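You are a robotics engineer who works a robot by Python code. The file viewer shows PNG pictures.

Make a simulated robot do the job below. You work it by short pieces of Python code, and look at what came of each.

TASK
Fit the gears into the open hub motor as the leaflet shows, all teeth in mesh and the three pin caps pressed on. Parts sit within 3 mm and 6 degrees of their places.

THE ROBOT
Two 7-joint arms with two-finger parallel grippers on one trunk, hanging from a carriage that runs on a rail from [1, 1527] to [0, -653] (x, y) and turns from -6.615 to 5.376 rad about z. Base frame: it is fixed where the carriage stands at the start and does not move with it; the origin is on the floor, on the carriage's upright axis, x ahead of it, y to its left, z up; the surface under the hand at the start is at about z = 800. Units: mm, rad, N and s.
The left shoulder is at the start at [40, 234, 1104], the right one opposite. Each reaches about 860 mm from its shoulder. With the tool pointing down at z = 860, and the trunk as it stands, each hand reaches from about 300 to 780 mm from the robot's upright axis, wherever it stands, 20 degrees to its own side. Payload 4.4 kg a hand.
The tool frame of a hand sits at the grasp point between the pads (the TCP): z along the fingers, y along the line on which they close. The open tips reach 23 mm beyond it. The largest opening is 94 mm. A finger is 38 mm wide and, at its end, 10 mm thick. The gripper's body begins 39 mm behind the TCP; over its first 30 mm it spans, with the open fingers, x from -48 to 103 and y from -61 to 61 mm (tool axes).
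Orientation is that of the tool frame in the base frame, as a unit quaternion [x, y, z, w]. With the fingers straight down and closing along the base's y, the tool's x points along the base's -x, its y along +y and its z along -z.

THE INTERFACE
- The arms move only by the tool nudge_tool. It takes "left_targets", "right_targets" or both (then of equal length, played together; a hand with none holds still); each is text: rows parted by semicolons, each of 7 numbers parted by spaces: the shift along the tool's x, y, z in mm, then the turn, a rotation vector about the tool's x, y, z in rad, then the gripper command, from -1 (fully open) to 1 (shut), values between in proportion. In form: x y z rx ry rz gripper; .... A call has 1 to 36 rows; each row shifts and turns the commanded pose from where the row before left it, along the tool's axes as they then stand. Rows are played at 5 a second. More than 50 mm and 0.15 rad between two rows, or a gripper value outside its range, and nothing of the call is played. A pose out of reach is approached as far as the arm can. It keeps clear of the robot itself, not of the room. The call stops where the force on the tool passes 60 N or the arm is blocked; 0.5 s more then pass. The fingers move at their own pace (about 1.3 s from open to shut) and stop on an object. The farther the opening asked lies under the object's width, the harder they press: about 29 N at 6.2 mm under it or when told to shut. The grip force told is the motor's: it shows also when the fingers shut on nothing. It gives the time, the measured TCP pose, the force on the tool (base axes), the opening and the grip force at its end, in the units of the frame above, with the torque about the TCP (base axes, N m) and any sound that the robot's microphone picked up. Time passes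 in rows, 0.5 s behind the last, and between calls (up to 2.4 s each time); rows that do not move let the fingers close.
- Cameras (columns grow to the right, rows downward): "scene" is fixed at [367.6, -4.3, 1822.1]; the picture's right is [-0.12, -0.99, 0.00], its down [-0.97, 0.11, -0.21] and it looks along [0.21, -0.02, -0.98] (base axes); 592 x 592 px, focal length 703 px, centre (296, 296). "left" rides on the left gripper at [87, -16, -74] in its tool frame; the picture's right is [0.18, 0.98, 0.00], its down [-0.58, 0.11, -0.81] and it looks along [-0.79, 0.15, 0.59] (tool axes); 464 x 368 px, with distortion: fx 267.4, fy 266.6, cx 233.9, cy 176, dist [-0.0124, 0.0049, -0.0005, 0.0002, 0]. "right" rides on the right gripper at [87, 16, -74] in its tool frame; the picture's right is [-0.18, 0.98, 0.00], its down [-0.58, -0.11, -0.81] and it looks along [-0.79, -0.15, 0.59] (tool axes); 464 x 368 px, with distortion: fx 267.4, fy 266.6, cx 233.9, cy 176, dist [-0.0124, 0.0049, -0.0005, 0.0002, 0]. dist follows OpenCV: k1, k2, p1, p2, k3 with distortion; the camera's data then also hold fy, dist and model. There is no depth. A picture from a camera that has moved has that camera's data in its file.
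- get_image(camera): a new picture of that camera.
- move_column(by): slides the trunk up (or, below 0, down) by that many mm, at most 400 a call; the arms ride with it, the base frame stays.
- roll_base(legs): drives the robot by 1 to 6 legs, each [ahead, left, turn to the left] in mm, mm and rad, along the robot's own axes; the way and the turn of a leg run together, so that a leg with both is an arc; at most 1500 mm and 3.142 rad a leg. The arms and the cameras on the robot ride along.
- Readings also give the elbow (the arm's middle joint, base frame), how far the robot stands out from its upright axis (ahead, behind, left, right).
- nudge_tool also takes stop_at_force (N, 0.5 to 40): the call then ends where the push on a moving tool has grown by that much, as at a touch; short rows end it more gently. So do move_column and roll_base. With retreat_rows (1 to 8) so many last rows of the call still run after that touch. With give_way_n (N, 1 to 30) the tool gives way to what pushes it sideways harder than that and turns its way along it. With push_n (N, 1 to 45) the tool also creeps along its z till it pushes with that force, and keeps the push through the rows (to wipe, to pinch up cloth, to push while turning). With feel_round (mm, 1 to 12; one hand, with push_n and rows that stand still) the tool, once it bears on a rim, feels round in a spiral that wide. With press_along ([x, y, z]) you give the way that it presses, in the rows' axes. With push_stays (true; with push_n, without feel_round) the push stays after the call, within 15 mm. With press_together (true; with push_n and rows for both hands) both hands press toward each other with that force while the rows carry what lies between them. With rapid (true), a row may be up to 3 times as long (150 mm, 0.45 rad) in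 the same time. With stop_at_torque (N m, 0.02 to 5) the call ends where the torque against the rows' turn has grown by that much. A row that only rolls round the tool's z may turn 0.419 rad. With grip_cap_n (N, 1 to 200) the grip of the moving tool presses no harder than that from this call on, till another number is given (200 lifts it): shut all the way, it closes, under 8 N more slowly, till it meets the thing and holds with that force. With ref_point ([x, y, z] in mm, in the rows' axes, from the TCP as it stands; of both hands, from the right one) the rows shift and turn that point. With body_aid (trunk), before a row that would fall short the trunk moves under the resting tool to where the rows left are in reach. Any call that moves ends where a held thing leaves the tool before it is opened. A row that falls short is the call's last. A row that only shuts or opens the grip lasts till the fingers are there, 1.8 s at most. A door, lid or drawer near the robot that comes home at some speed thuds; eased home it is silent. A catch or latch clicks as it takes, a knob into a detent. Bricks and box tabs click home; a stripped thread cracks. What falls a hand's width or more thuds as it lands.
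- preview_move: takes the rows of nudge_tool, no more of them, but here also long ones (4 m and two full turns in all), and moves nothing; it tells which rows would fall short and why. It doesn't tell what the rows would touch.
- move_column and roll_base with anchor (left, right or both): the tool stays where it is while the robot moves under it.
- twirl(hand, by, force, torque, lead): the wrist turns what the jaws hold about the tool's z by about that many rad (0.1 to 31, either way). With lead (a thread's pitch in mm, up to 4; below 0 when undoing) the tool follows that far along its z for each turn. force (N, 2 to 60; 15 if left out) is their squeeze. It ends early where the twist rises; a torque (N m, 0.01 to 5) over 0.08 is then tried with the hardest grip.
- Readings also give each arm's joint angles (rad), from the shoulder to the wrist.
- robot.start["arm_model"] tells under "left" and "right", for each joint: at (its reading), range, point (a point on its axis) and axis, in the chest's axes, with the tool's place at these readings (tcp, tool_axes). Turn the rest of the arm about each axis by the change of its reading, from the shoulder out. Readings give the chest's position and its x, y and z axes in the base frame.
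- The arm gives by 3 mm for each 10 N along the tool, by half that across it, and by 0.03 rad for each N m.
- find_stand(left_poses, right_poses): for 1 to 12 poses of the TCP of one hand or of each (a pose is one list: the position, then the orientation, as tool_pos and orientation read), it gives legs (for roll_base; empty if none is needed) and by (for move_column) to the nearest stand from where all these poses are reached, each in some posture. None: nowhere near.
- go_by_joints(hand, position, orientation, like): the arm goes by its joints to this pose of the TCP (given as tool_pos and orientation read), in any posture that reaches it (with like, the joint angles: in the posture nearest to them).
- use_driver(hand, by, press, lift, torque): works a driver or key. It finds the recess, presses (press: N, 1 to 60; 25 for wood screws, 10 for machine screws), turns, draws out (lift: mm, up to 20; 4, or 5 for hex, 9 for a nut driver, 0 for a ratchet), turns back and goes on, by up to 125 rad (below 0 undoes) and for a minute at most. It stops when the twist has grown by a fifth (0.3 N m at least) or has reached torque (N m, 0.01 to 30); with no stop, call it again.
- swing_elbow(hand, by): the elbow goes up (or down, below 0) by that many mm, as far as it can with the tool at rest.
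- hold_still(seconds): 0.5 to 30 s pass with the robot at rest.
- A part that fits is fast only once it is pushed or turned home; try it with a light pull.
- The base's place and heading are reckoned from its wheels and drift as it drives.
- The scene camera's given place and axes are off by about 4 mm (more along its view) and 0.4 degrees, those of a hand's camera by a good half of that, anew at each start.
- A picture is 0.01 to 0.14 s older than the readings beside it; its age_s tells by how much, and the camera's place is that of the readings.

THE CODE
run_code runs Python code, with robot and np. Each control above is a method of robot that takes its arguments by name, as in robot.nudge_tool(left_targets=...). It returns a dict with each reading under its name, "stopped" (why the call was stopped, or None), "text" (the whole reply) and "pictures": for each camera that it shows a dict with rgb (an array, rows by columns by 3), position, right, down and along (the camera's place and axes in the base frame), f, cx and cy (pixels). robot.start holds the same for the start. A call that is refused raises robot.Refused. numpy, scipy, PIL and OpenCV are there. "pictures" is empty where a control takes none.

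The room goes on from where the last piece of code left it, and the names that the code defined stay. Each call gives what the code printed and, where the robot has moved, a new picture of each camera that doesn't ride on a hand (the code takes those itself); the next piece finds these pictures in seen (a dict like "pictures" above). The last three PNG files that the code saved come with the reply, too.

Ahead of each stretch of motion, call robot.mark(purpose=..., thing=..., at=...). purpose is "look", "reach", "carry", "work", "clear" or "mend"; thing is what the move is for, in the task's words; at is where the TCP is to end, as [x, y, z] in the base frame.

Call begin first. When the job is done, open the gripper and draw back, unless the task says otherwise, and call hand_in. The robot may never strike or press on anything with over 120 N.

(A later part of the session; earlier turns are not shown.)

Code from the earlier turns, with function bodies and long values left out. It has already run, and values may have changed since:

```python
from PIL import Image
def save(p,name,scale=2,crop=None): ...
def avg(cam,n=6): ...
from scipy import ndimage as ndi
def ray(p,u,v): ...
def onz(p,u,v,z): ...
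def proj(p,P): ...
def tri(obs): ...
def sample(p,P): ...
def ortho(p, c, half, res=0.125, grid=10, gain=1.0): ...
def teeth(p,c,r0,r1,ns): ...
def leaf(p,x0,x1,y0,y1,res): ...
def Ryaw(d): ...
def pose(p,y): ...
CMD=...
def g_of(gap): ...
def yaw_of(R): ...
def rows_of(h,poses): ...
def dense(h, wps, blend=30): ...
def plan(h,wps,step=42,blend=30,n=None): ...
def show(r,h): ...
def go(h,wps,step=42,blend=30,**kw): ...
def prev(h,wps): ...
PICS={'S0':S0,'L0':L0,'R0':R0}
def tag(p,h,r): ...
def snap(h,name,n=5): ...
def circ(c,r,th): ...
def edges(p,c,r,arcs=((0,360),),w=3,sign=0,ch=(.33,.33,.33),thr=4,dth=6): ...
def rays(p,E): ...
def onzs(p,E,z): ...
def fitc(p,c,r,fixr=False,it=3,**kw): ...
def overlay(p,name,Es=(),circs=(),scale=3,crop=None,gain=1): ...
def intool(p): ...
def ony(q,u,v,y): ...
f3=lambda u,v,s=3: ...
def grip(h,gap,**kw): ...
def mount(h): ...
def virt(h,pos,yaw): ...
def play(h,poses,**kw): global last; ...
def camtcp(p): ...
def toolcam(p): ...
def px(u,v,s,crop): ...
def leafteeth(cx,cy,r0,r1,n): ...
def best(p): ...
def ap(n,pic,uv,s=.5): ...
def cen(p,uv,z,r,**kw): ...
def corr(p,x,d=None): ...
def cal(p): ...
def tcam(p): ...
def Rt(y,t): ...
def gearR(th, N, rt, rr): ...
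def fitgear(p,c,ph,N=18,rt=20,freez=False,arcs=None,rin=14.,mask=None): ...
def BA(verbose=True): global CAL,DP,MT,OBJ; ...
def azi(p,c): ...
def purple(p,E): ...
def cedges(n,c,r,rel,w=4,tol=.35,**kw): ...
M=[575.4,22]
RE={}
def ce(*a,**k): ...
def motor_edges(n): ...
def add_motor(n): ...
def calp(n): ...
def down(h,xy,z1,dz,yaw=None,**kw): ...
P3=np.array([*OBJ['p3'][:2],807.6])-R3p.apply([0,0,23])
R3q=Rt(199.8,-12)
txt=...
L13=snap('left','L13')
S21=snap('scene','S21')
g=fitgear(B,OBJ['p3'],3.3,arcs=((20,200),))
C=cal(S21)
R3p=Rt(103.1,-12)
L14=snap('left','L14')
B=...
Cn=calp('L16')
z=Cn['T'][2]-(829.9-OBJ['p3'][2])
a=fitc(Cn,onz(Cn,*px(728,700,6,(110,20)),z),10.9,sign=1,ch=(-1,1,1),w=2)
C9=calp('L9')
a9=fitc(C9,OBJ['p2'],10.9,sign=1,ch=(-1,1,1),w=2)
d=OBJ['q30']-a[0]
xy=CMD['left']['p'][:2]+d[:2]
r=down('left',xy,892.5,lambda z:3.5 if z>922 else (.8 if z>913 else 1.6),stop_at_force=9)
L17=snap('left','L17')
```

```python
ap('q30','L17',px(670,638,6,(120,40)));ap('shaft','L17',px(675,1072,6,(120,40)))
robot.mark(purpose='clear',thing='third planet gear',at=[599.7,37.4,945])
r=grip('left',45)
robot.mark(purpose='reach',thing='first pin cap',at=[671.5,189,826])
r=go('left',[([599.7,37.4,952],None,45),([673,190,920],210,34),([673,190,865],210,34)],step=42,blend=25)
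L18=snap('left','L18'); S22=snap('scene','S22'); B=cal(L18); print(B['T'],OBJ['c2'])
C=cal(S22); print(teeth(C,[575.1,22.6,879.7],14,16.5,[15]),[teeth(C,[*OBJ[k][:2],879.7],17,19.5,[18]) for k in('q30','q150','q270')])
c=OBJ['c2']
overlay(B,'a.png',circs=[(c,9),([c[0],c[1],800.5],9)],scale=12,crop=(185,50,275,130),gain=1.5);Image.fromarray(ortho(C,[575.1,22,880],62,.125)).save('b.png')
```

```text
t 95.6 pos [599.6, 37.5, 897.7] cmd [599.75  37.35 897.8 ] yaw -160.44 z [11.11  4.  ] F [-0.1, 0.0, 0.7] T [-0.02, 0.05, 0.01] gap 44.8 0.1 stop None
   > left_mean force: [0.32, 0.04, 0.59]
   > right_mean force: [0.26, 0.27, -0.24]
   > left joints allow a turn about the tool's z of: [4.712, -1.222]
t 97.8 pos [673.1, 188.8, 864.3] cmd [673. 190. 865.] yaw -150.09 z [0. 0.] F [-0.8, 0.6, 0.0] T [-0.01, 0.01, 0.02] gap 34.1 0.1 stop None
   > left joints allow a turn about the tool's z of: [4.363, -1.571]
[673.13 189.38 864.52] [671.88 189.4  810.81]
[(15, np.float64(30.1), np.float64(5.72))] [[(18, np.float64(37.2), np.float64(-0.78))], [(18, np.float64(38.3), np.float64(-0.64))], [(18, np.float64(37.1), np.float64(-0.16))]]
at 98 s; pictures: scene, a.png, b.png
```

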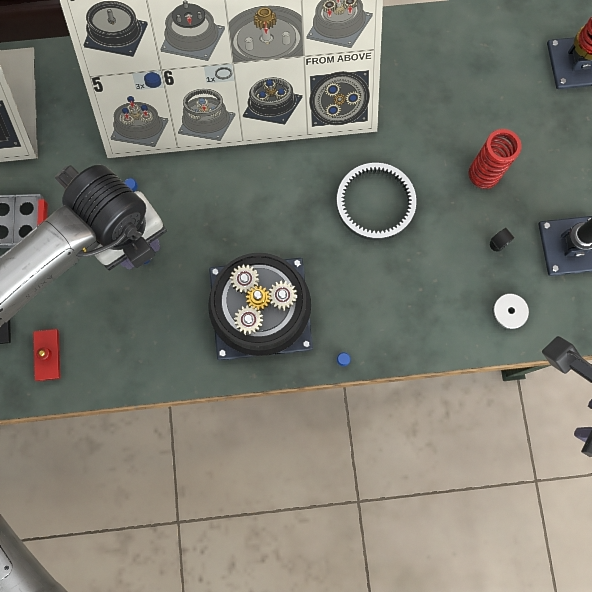

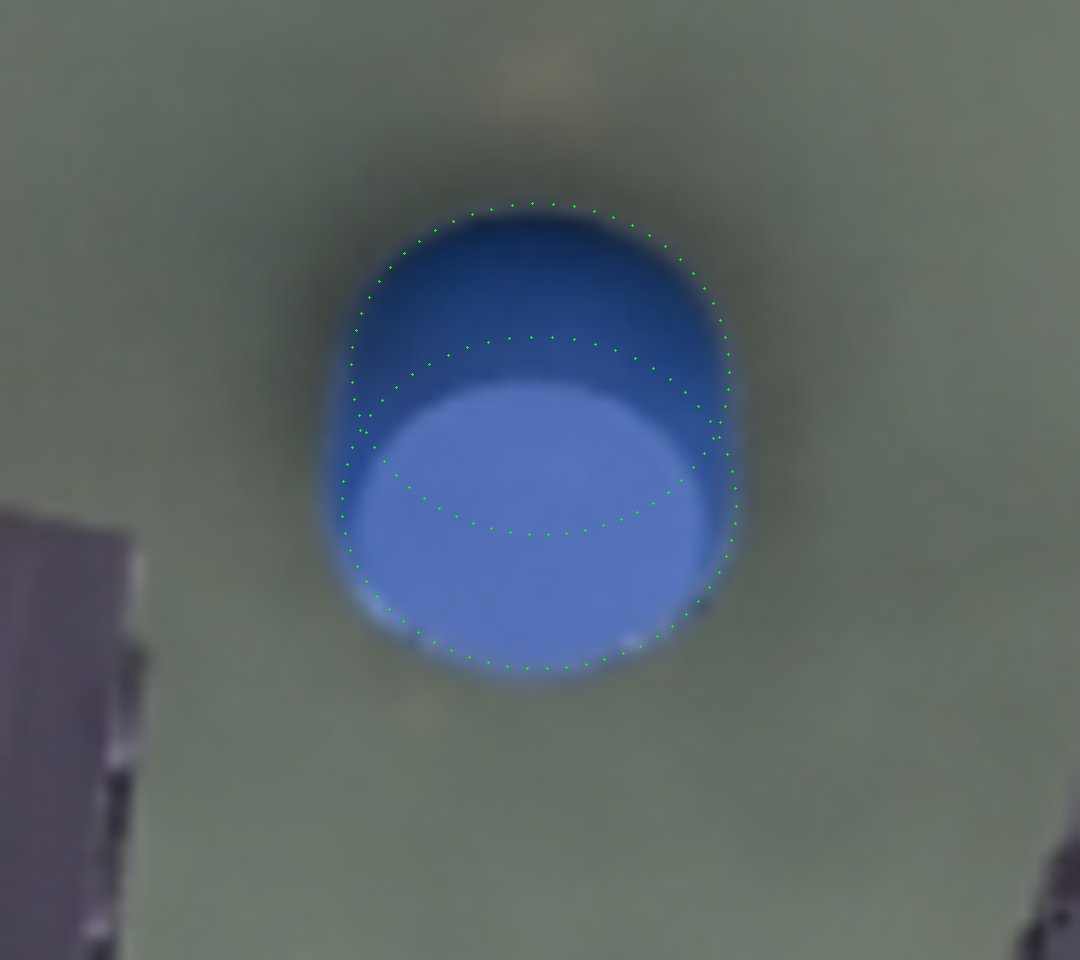

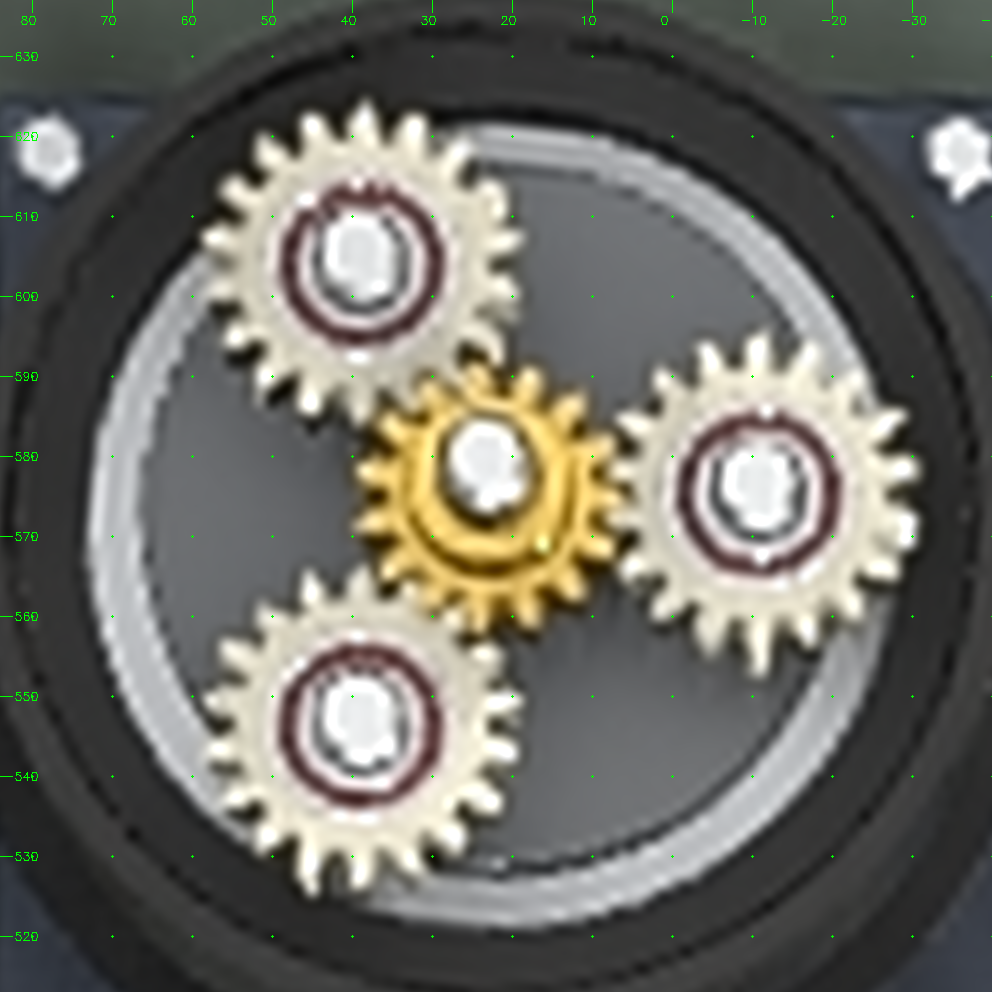

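```python
def capfit(p,c,w=3): return fitc(p,c,7.9,sign=-1,ch=(1,0,0),w=w,it=4,thr=3,arcs=((azi(p,c)-105,azi(p,c)+105),))
a=capfit(B,[671.3,189.3,811]); print(a[0],a[1],a[3]); ap('c2','L18',proj(B,a[0]),.4)
P=np.array([671.3,189.8,826.6])
r=go('left',[(P+[0,0,18],210,32),(P,210,32)],step=20)
L19=snap('left','L19'); B=cal(L19); a=capfit(B,a[0]); print(B['T'],a[0],a[1],a[3]); ap('c2','L19',proj(B,a[0]),.4)
r=grip('left',0)
L20=snap('left','L20')
if 16<r['left_finger_gap']<21:
    robot.mark(purpose='carry',thing='first pin cap',at=[603.7,38.9,906])
    r=go('left',[(P+[0,0,100],210,None),([603.7,39.2,945],210,None),([603.7,39.2,930],210,None)],step=36,blend=45)
    L21=snap('left','L21'); B=cal(L21); print(B['T'])
    RE['L21']=motor_edges('L21')
    overlay(B,'a.png',RE['L21'],[(OBJ[k],4.2) for k in('q30','q150','q270','shaft')],scale=6,crop=(110,20,350,210),gain=1.3)
```

```text
[670.93 189.13 811.  ] 7.841538314796527 0.05519932962639729
t 99.0 pos [670.3, 189.6, 827.9] cmd [671.3 189.8 826.6] yaw -150.09 z [0.11 0.03] F [-0.7, -0.3, 0.4] T [-0.02, -0.02, 0.03] gap 30.7 0.1 stop None
   > left joints allow a turn about the tool's z of: [4.363, -1.571]
[670.75 190.14 827.62] [671.25 189.88 811.  ] 7.9700344757743355 0.06359433513323509
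t 100.0 pos [670.4, 189.5, 827.8] cmd [671.3 189.8 826.6] yaw -150.09 z [0.11 0.03] F [0.2, -0.2, 0.8] T [0.0, 0.01, 0.01] gap 17.9 28.8 stop None
   > left_mean force: [-0.17, 0.01, -0.18]
   > right_mean force: [0.24, 0.16, -0.16]
   > left joints allow a turn about the tool's z of: [4.363, -1.571]
t 102.4 pos [602.6, 39.2, 929.7] cmd [603.7  39.2 930. ] yaw -150.09 z [0.08 0.14] F [-0.9, -0.1, -0.2] T [0.0, 0.0, -0.01] gap 17.9 28.7 stop None
   > left joints allow a turn about the tool's z of: [4.712, -1.047]
[602.7   39.95 930.5 ]
L21 [574.65  22.9  871.5 ] 66.3 37 39
L21 [574.09  22.42 867.  ] 52.63 19 21
L21 [575.96  23.86 861.5 ] 51.08 17 17
at 102 s; pictures: scene, a.png
```

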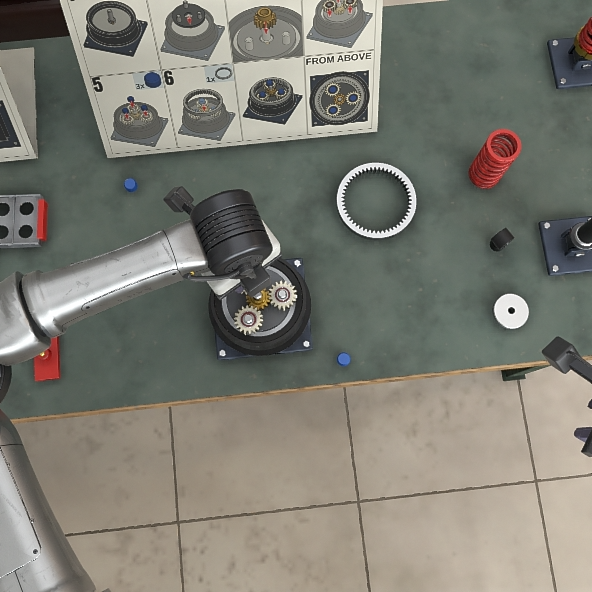

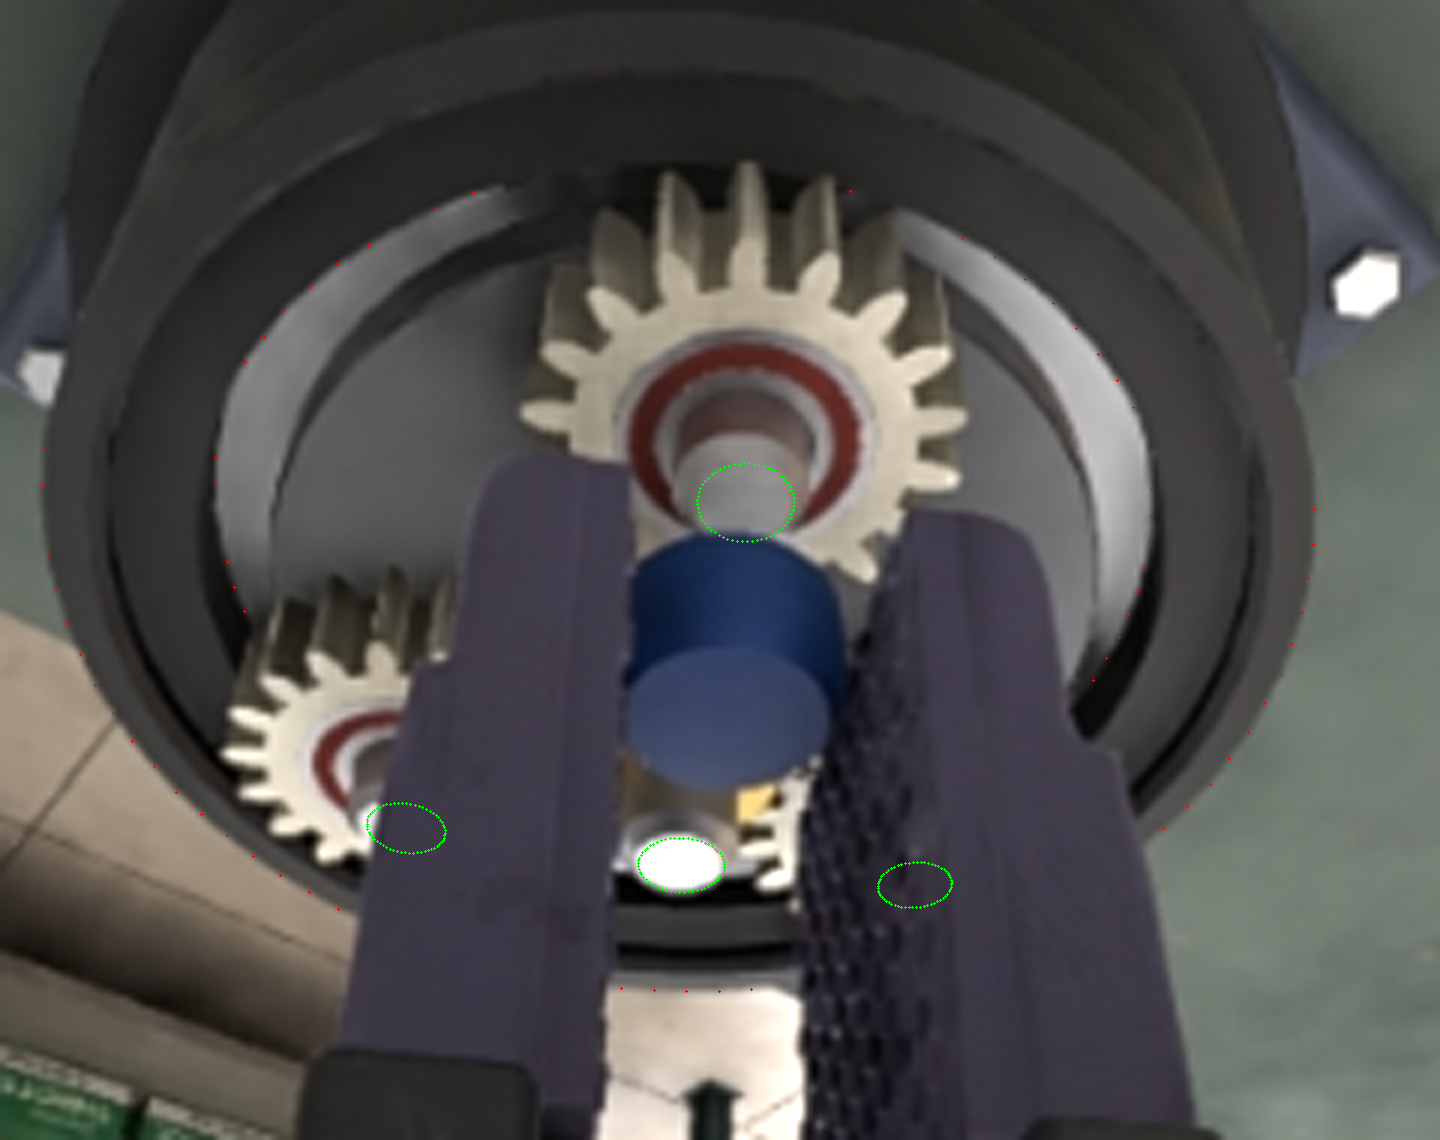

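```python
add_motor('L21');ap('shaft','L21',px(679,864,6,(110,20)));ap('bolt','L21',px(1366,286,6,(110,20)),.7);ap('q30','L21',px(741,503,6,(110,20)),.7)
BA(False)
def cap_offset(n,ng,pin):
    Cn=calp(n) if n in DP else cal(PICS[n]); zt=best(PICS[ng])['T'][2]-OBJ['c2'][2]; q=tcam(PICS[n])
    a=fitc(q,[0,0,zt],7.9,sign=-1,ch=(1,0,0),w=5,it=5,thr=2,arcs=((-95,85),)); cb=Cn['T']+Cn['RR'].apply(a[0]+[0,0,11])
    b=fitc(Cn,[*OBJ[pin][:2],OBJ[pin][2]-8],10.45,sign=1,ch=(-1,1,1),w=3,arcs=((azi(Cn,OBJ[pin])-105,azi(Cn,OBJ[pin])+105),))
    print('cap in tool',a[0],a[1],a[3],'bottom',cb,'ring',b[0],b[1],b[3],'pin',OBJ[pin]); return (b[0][:2]+OBJ[pin][:2])/2-cb[:2],zt
d,zt=cap_offset('L21','L20','q30'); print(d,OBJ['c2'])
assert np.abs(d).max()<3
xy=CMD['left']['p'][:2]+d
r=down('left',xy,904,lambda z:3.5 if z>920 else .8,stop_at_force=8)
L22=snap('left','L22'); print(best(L22)['T'])
overlay(cal(L22),'a.png',scale=8,crop=(150,60,320,200),gain=1.3)
```

```text
outlier shaft R14 [1.82 1.01]
  outlier q150 R13 [-1.    0.15]
  outlier q150 R14 [-2.61 -0.48]
cost 76.43696502184193
scene [-0.78  2.86 -0.12 -5.81 -2.54  4.65] [2.46 2.55 1.71 2.48 2.61 1.66]
right [-2.95 -0.32  0.01  1.29  0.16  1.24] [0.28 0.27 0.29 1.13 1.44 1.92]
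left [ 2.06  1.    4.55 -4.2  -1.87  1.49] [0.31 0.26 0.51 1.25 1.55 1.83]
old [-0.39  1.08 -0.56  0.7  -0.3  -1.53] [0.33 0.31 0.56 1.07 0.96 2.24]
cap in tool [ 0.42 -0.09 16.33] 7.907314245040052 0.05732224826613841 bottom [602.97  40.04 903.19] ring [603.67  38.71 879.76] 10.428230043317873 0.053265515086847515 pin [603.65  39.01 887.76]
[ 0.7  -1.17] [671.41 189.51 811.16]
t 107.5 pos [603.6, 36.8, 910.1] cmd [604.23  38.3  910.05] yaw -150.09 z [0.11 0.03] F [-0.9, 0.1, 0.5] T [0.0, 0.0, -0.01] gap 17.9 28.6 stop stopped in row 23 (left hand): the force on the tool changed by as much as was asked; the commanded pose now lies on the row's line, as far along as the tool got
   > left joints allow a turn about the tool's z of: [4.712, -1.047]
   > stopped in row 23 (left hand): the force on the tool changed by as much as was asked; the commanded pose now lies on the row's line, as far along as the tool got
[602.93  37.95 909.48]
at 107 s; pictures: scene, a.png
```

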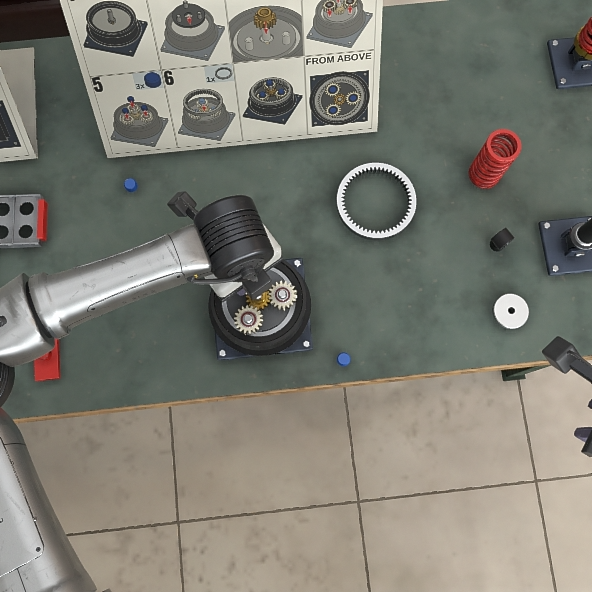

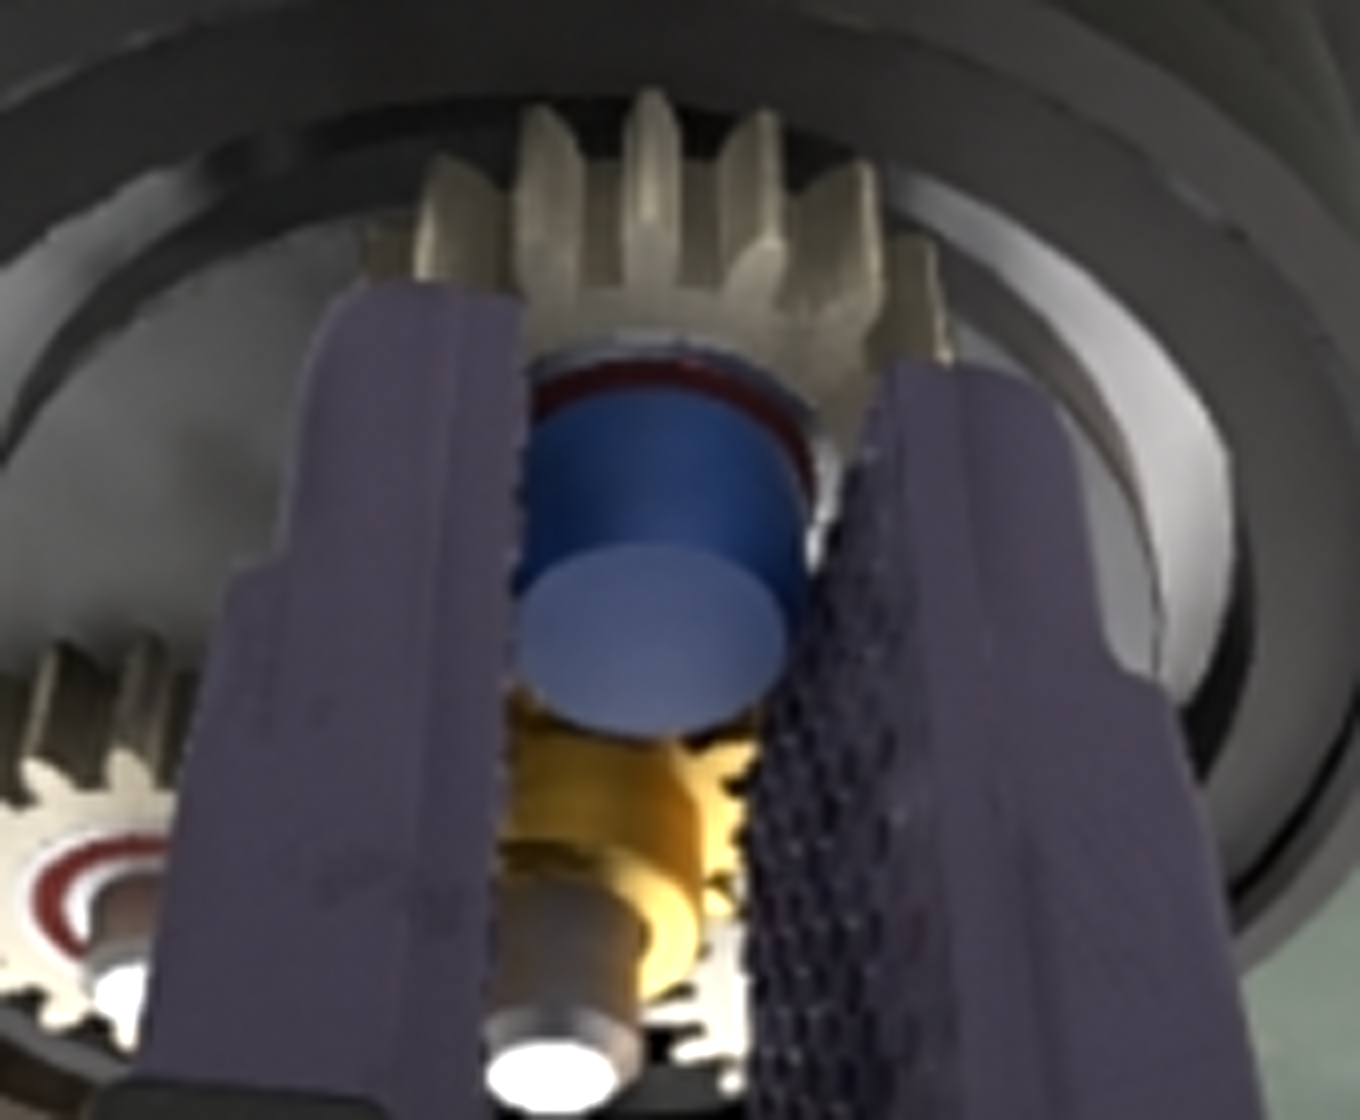

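```python
robot.mark(purpose='work',thing='first pin cap',at=[603.7,38.9,907])
r=down('left',xy,896,1.0,stop_at_force=25)
L23=snap('left','L23'); print(best(L23)['T'])
def capgap(n,pin,zt):
    # height of the cap's top over the planet's face, from the hand picture alone
    q=tcam(PICS[n]); a=fitc(q,[0,0,zt],7.9,sign=-1,ch=(1,0,0),w=6,it=5,thr=2,arcs=((-95,85),)); return a[0],a[1]
print(capgap('L22','q30',zt),capgap('L23','q30',zt))
overlay(cal(L23),'a.png',scale=8,crop=(150,60,320,200),gain=1.3)
```

```text
t 110.7 pos [603.7, 38.3, 904.7] cmd [604.4   38.03 896.  ] yaw -150.09 z [0.11 0.03] F [-5.9, 2.8, 21.1] T [0.06, 0.12, 0.0] gap 18.3 28.5 stop None
   > left joints allow a turn about the tool's z of: [4.712, -1.222]
   > heard: snap
[603.93  38.43 904.67]
(array([ 0.34, -0.1 , 16.33]), np.float64(7.954604678140505)) (array([-3.65,  0.45, 16.33]), np.float64(8.361901053916156))
at 111 s; pictures: scene, a.png
```

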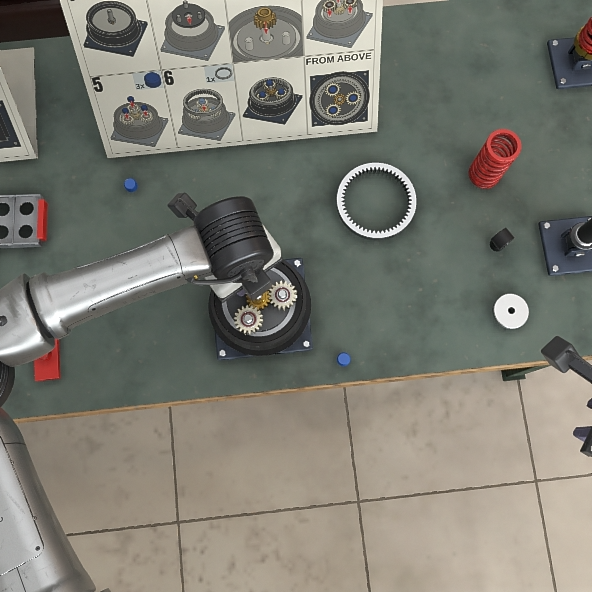

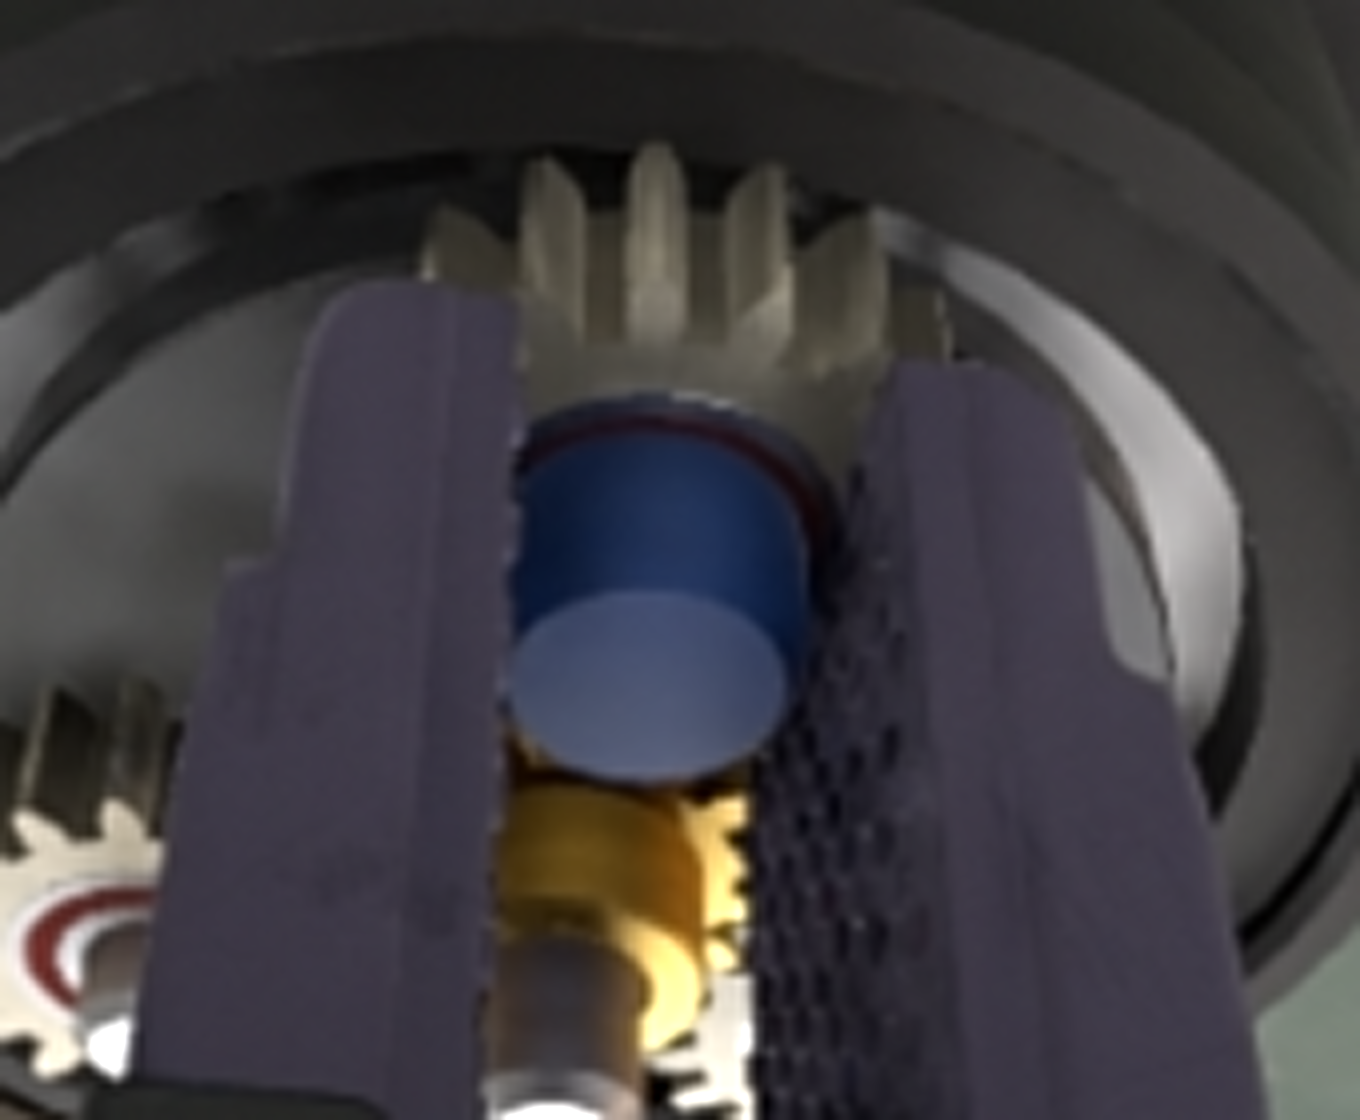

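```python
R=CMD['left']['R']
r=play('left',[(np.array([*xy,z]),R,1) for z in (900,903.5,905.5,906.6,906.6,906.6)])
L24=snap('left','L24'); print(best(L24)['T'],capgap('L24','q30',zt))
overlay(cal(L24),'a.png',scale=8,crop=(150,60,320,200),gain=1.3)
```

```text
t 112.0 pos [602.9, 37.1, 904.5] cmd [604.4   38.03 906.6 ] yaw -149.98 z [0.33 0.09] F [1.9, 1.6, -3.1] T [-0.04, -0.05, 0.0] gap 18.1 29.1 stop None
   > left_mean force: [2.15, 1.68, -2.63]
   > right_mean force: [0.03, 0.25, -0.02]
   > left joints allow a turn about the tool's z of: [4.712, -1.047]
[603.53  37.68 904.69] (array([-3.6 ,  0.51, 16.33]), np.float64(8.2532705799684))
at 112 s; pictures: scene, a.png
```

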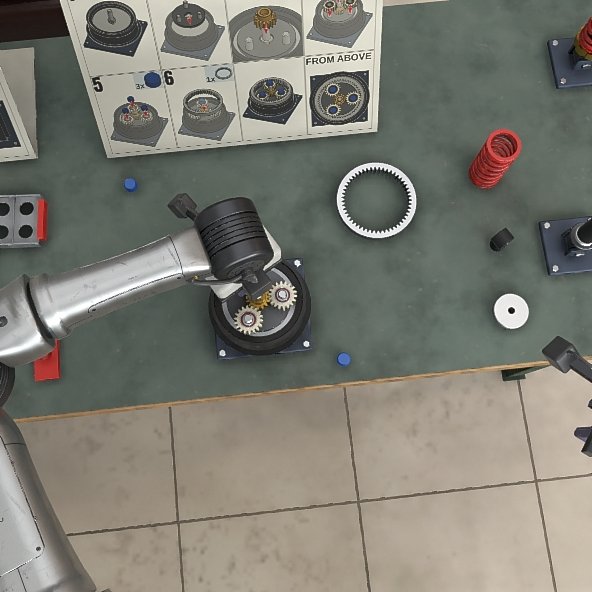

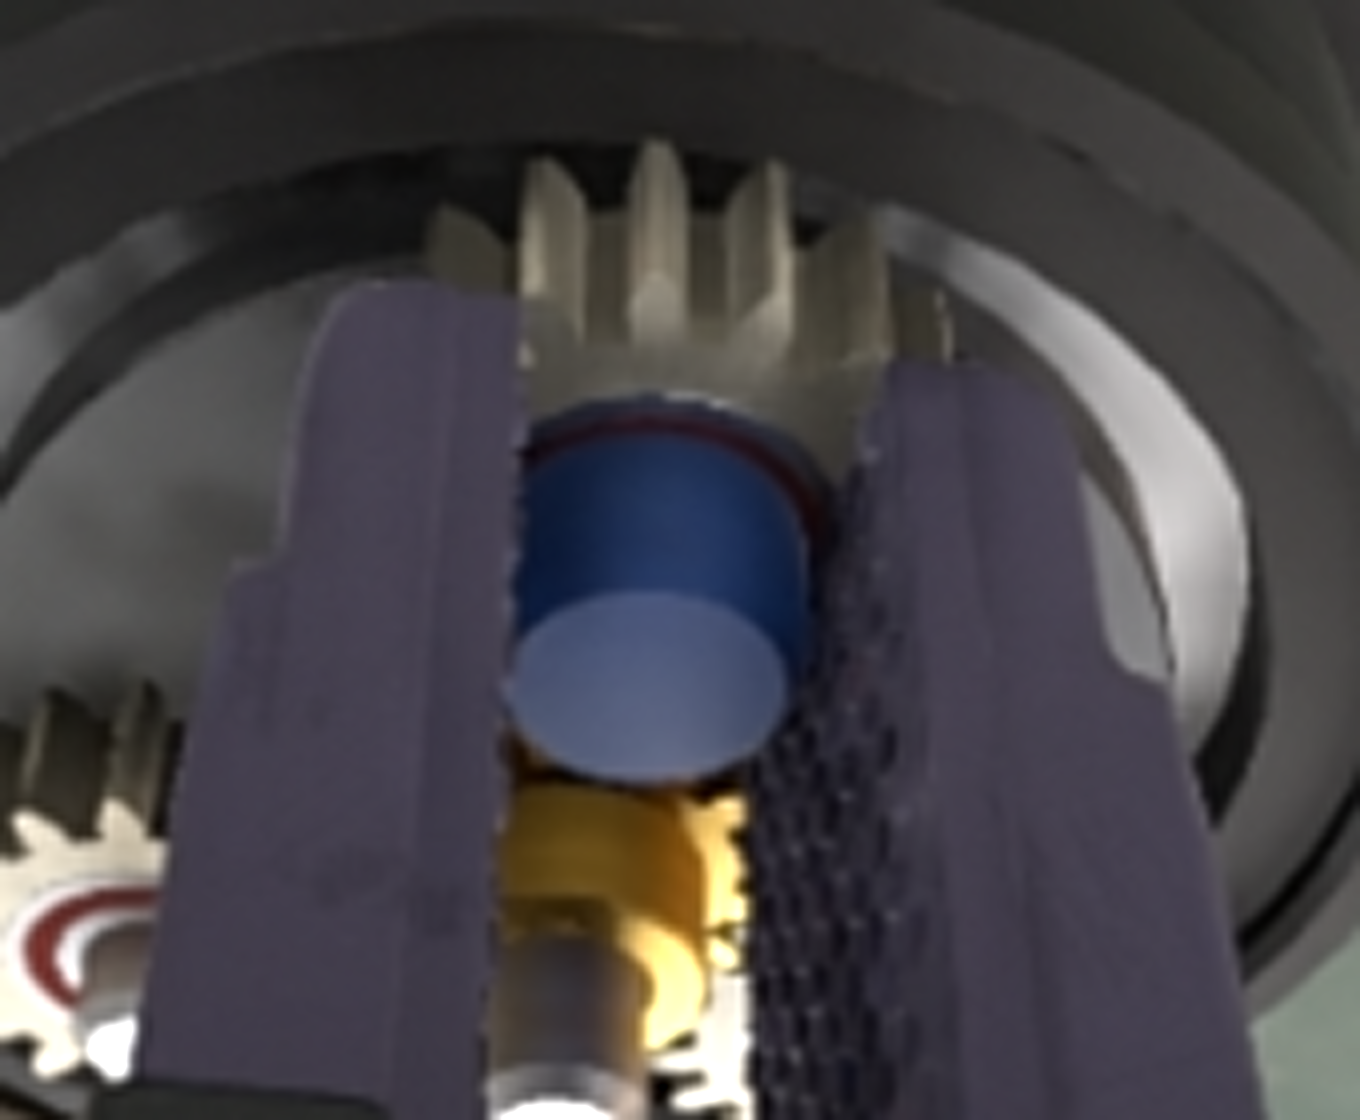

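```python
prev('left',[([604,38,950],210,0),([487,-90,930],150,0),([487,-90,826],150,0),([487,-90,930],150,0),([546,39,940],150,0),([546,39,900],150,0),([546,39,950],150,0),([788,201,900],90,0),([788,201,826],90,0)])
robot.mark(purpose='clear',thing='first pin cap',at=[604,38,950])
r=play('left',[(np.array([*xy,905.5]),R,g_of(26))])
robot.mark(purpose='reach',thing='second pin cap',at=[487,-90,827])
r=go('left',[([*xy,955],210,26),([489,-90,935],150,32),([489,-90,860],150,32)],step=42,blend=25)
L25=snap('left','L25'); S25=snap('scene','S25'); B=cal(L25); print(B['T'],OBJ['c3'])
a=capfit(B,OBJ['c3'],5); print(a[0],a[1],a[3])
overlay(B,'a.png',[a[2]],scale=3,gain=1.3)
```

```text
every row is in reach
t 112.8 pos [602.9, 37.1, 904.7] cmd [604.4   38.03 905.5 ] yaw -149.98 z [0.33 0.09] F [0.3, 0.6, -0.2] T [-0.02, -0.01, 0.01] gap 26.0 0.2 stop None
   > left joints allow a turn about the tool's z of: [4.712, -1.047]
t 115.8 pos [489.6, -90.7, 860.4] cmd [489. -90. 860.] yaw 150.09 z [0.17 0.19] F [-0.7, -1.1, -0.2] T [0.01, 0.02, 0.02] gap 32.0 0.1 stop None
   > left joints allow a turn about the tool's z of: [4.189, -1.745]
[489.16 -91.02 859.94] [486.53 -89.62 811.16]
[486.65 -90.19 811.16] 8.565410526320012 0.11606991187301219
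at 116 s; pictures: scene, a.png
```

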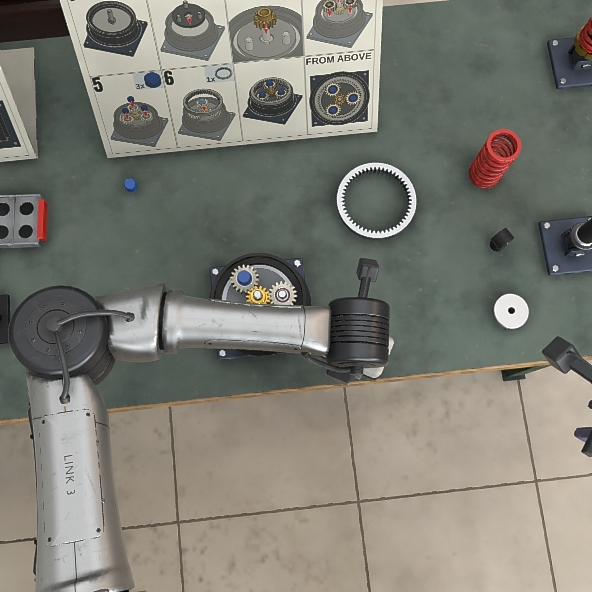

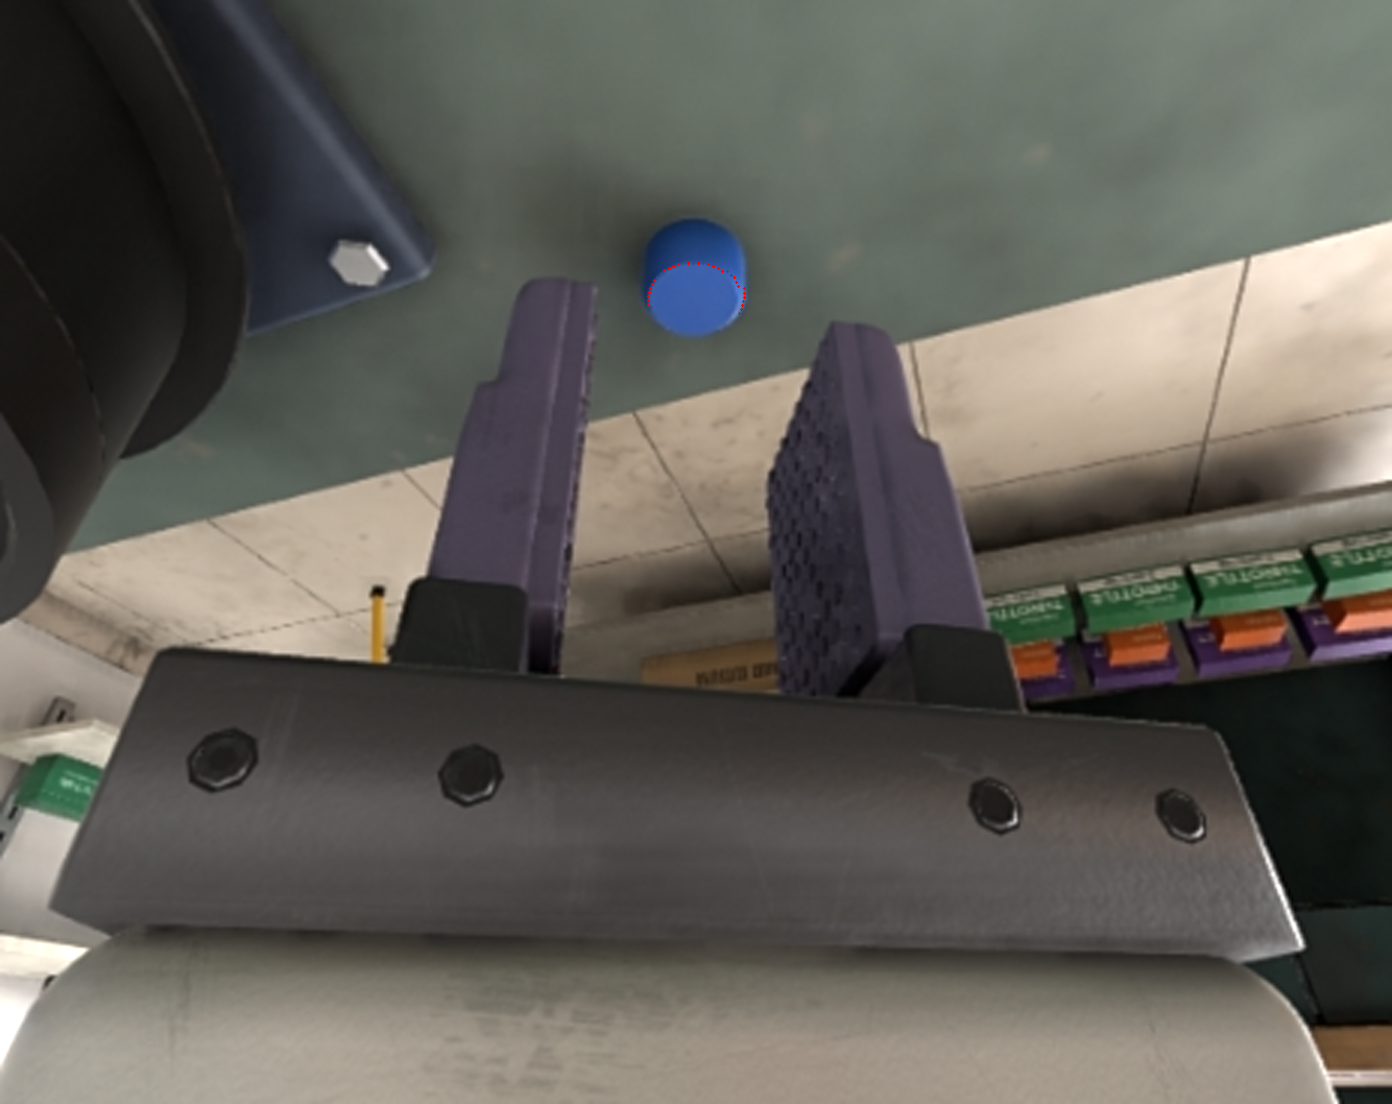

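```python
P=np.array([487.0,-89.1,827.2])
r=go('left',[(P+[0,0,15],150,32),(P,150,32)],step=20)
L26=snap('left','L26'); print(best(L26)['T'])
r=grip('left',0)
L27=snap('left','L27'); print(best(L27)['T'])
if 16<r['left_finger_gap']<21:
    robot.mark(purpose='carry',thing='second pin cap',at=[546.5,38.7,907])
    r=go('left',[(P+[0,0,105],150,None),([547,39.4,948],150,None),([547,39.4,930],150,None)],step=36,blend=40)
    L28=snap('left','L28'); B=cal(L28); print(B['T'])
    RE['L28']=motor_edges('L28')
    overlay(B,'a.png',RE['L28'],[(OBJ[k],4.2) for k in('q150','q270','shaft')],scale=6,crop=(110,0,350,190),gain=1.3)
```

```text
t 117.1 pos [486.4, -90.2, 825.9] cmd [487.  -89.1 827.2] yaw 150.09 z [0.17 0.19] F [-0.1, -0.2, -0.7] T [0.0, 0.03, 0.02] gap 32.0 0.1 stop None
   > left joints allow a turn about the tool's z of: [4.189, -1.745]
[487.02 -89.06 826.04]
t 117.8 pos [486.1, -90.1, 825.9] cmd [487.  -89.1 827.2] yaw 150.09 z [0.14 0.08] F [0.4, -0.3, 0.5] T [0.01, -0.02, -0.02] gap 18.2 28.8 stop None
   > left_mean force: [-0.29, -0.19, -0.02]
   > right_mean force: [-0.22, -0.16, 0.07]
   > left joints allow a turn about the tool's z of: [4.189, -1.745]
[486.75 -88.99 826.03]
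t 120.2 pos [545.6, 37.6, 929.5] cmd [547.   39.4 930. ] yaw 150.09 z [0.14 0.08] F [0.7, -0.4, 0.0] T [0.02, 0.01, 0.02] gap 18.0 28.9 stop None
   > left joints allow a turn about the tool's z of: [3.84, -1.92]
[545.63  38.62 930.04]
L28 [575.28  22.62 871.5 ] 67.02 33 33
L28 [575.85  22.37 861.5 ] 51.57 17 18
at 120 s; pictures: scene, a.png
```

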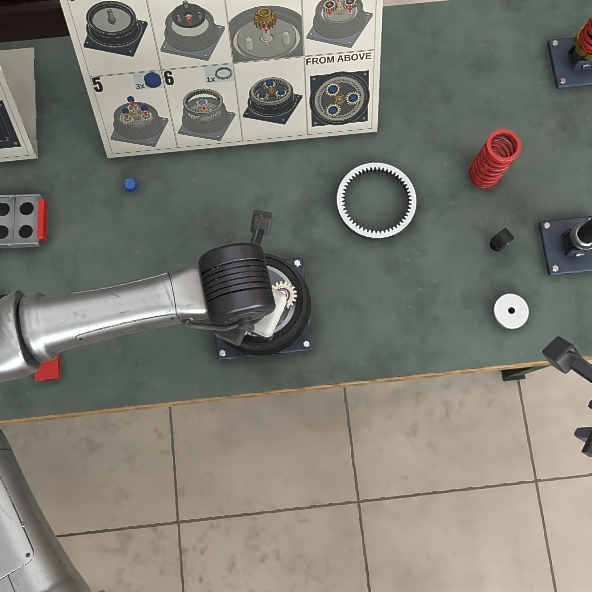

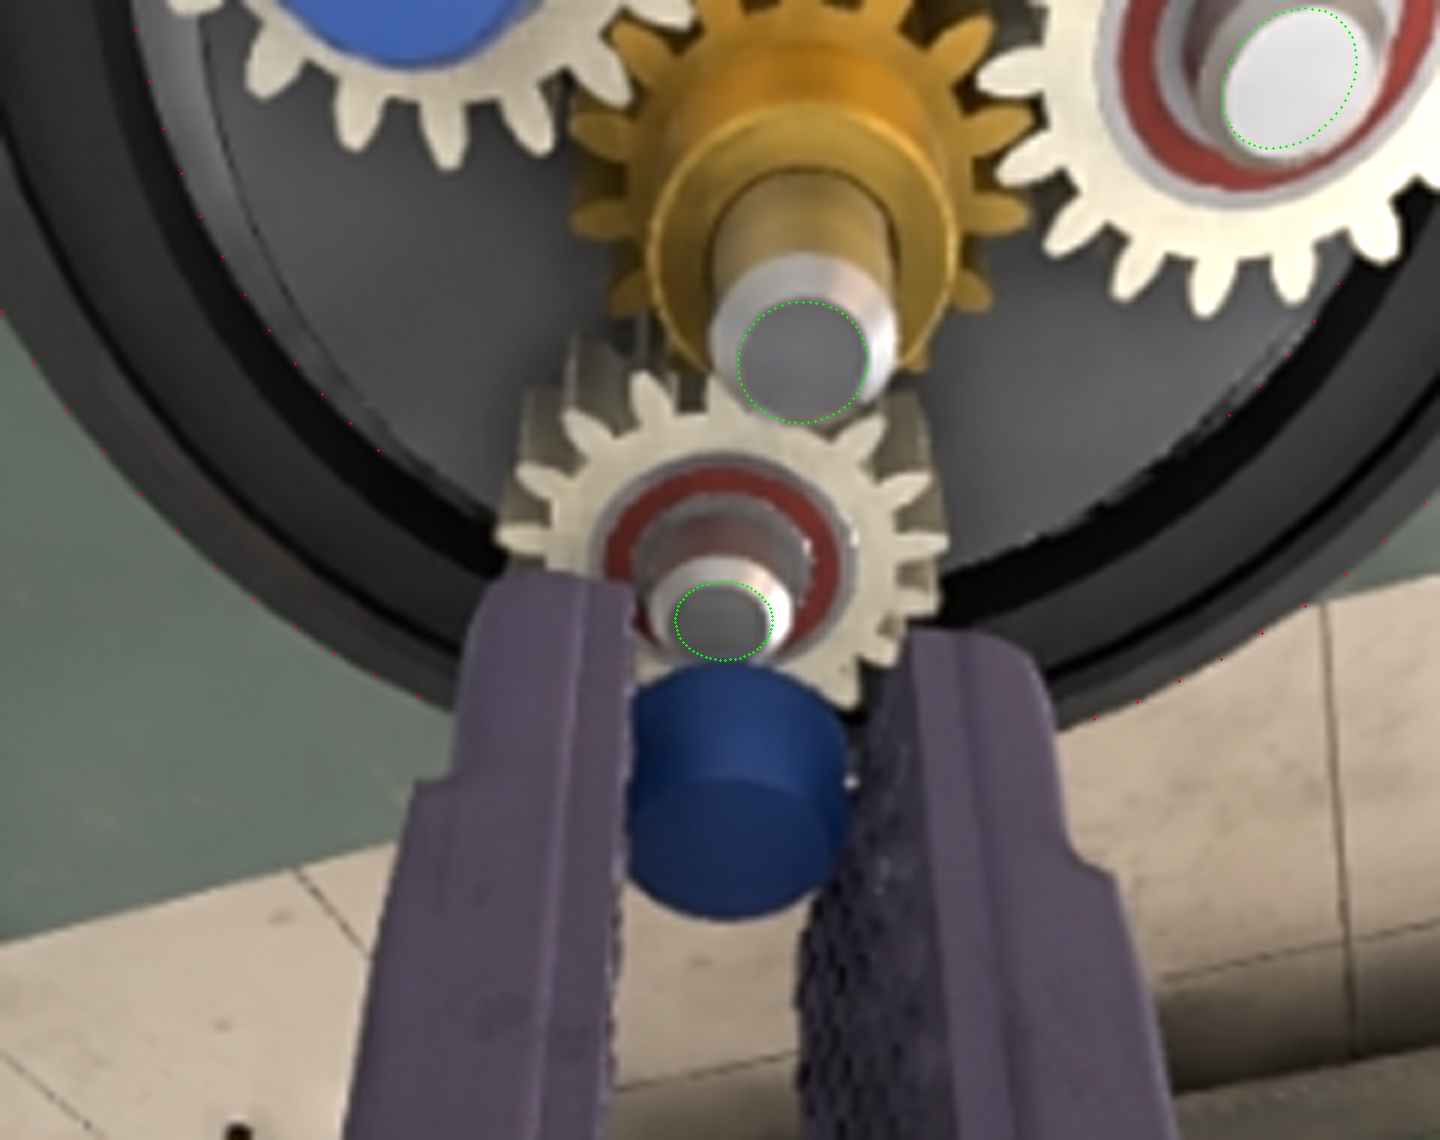

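```python
def bluec(p):
    im=p['f32']; m=(im[...,2]>1.55*im[...,0])&(im[...,2]>1.25*im[...,1])&(im[...,2]>40); m[:95]=0;m[175:]=0;m[:,:205]=0;m[:,260:]=0
    m=ndi.binary_fill_holes(ndi.binary_opening(m)); v,u=np.nonzero(m); return u.mean(),v.mean(),v.min(),v.max(),len(u)
print(bluec(L21),bluec(L28))
q=tcam(L28); uv=proj(q,[.42,-.09,16.33])+[0,2.0]; zt=826.1-811.16; hc=onz(q,*uv,zt); cb=B['T']+B['RR'].apply(hc+[0,0,11])
pin=onz(B,*px(721,620,6,(110,0)),OBJ['q150'][2]); d=(pin-cb)[:2]; print(hc,cb,pin,d)
xy=CMD['left']['p'][:2]+d
r=down('left',xy,903,lambda z:3.5 if z>919 else .9,stop_at_force=8)
L29=snap('left','L29'); T=best(L29)['T']; print(T,'cap bottom',T[2]-zt-11)
if T[2]-zt-11<884:
    robot.mark(purpose='work',thing='second pin cap',at=[546.5,38.7,905])
    r=down('left',xy,897.5,1.2,stop_at_force=25)
    L30=snap('left','L30'); print(best(L30)['T'])
    overlay(cal(L30),'a.png',scale=6,crop=(110,20,350,210),gain=1.3)
```

```text
(np.float64(232.03394495412843), np.float64(128.05504587155963), np.int64(109), np.int64(146), 1090) (np.float64(232.42846094354215), np.float64(131.1260634184068), np.int64(110), np.int64(152), 1293)
[ 0.55 -0.11 14.94] [546.2  38.5 904.1] [546.68  38.95 887.75] [0.48 0.45]
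t 123.5 pos [545.5, 39.4, 910.9] cmd [547.34  39.72 910.94] yaw 150.09 z [0.17 0.19] F [0.8, 0.0, 0.0] T [0.0, 0.01, 0.01] gap 18.0 29.3 stop stopped in row 14 (left hand): the force on the tool changed by as much as was asked; the commanded pose now lies on the row's line, as far along as the tool got
   > left joints allow a turn about the tool's z of: [3.84, -2.094]
   > stopped in row 14 (left hand): the force on the tool changed by as much as was asked; the commanded pose now lies on the row's line, as far along as the tool got
[545.45  39.67 911.14] cap bottom 885.1975077502104
at 123 s; pictures: scene
```

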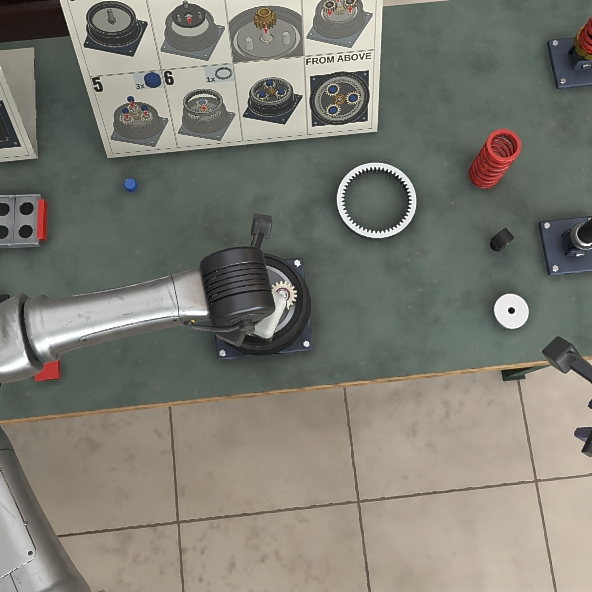

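```python
B=cal(L29); print(bluec(L29))
overlay(B,'a.png',[],[(OBJ[k],4.2) for k in('q150','q270','shaft')]+[(OBJ['q150']-[0,0,8],10.45)],scale=6,crop=(110,20,350,210),gain=1.3)
for n in('L28','L29'):
    Bn=cal(PICS[n]); a=fitc(Bn,OBJ['q270']-[0,0,8],10.45,sign=1,ch=(-1,1,1),w=5,it=4); print(a[0],a[1],Bn['T']+Bn['RR'].apply(hc+[0,0,11]))
```

```text
(np.float64(232.17952755905512), np.float64(131.31102362204723), np.int64(110), np.int64(152), 1270)
[574.76 -11.38 879.76] 10.627458526722794 [546.2   38.49 904.09]
[573.5  -10.79 879.76] 10.548831179936242 [546.06  39.55 885.2 ]
at 123 s; pictures: a.png
```

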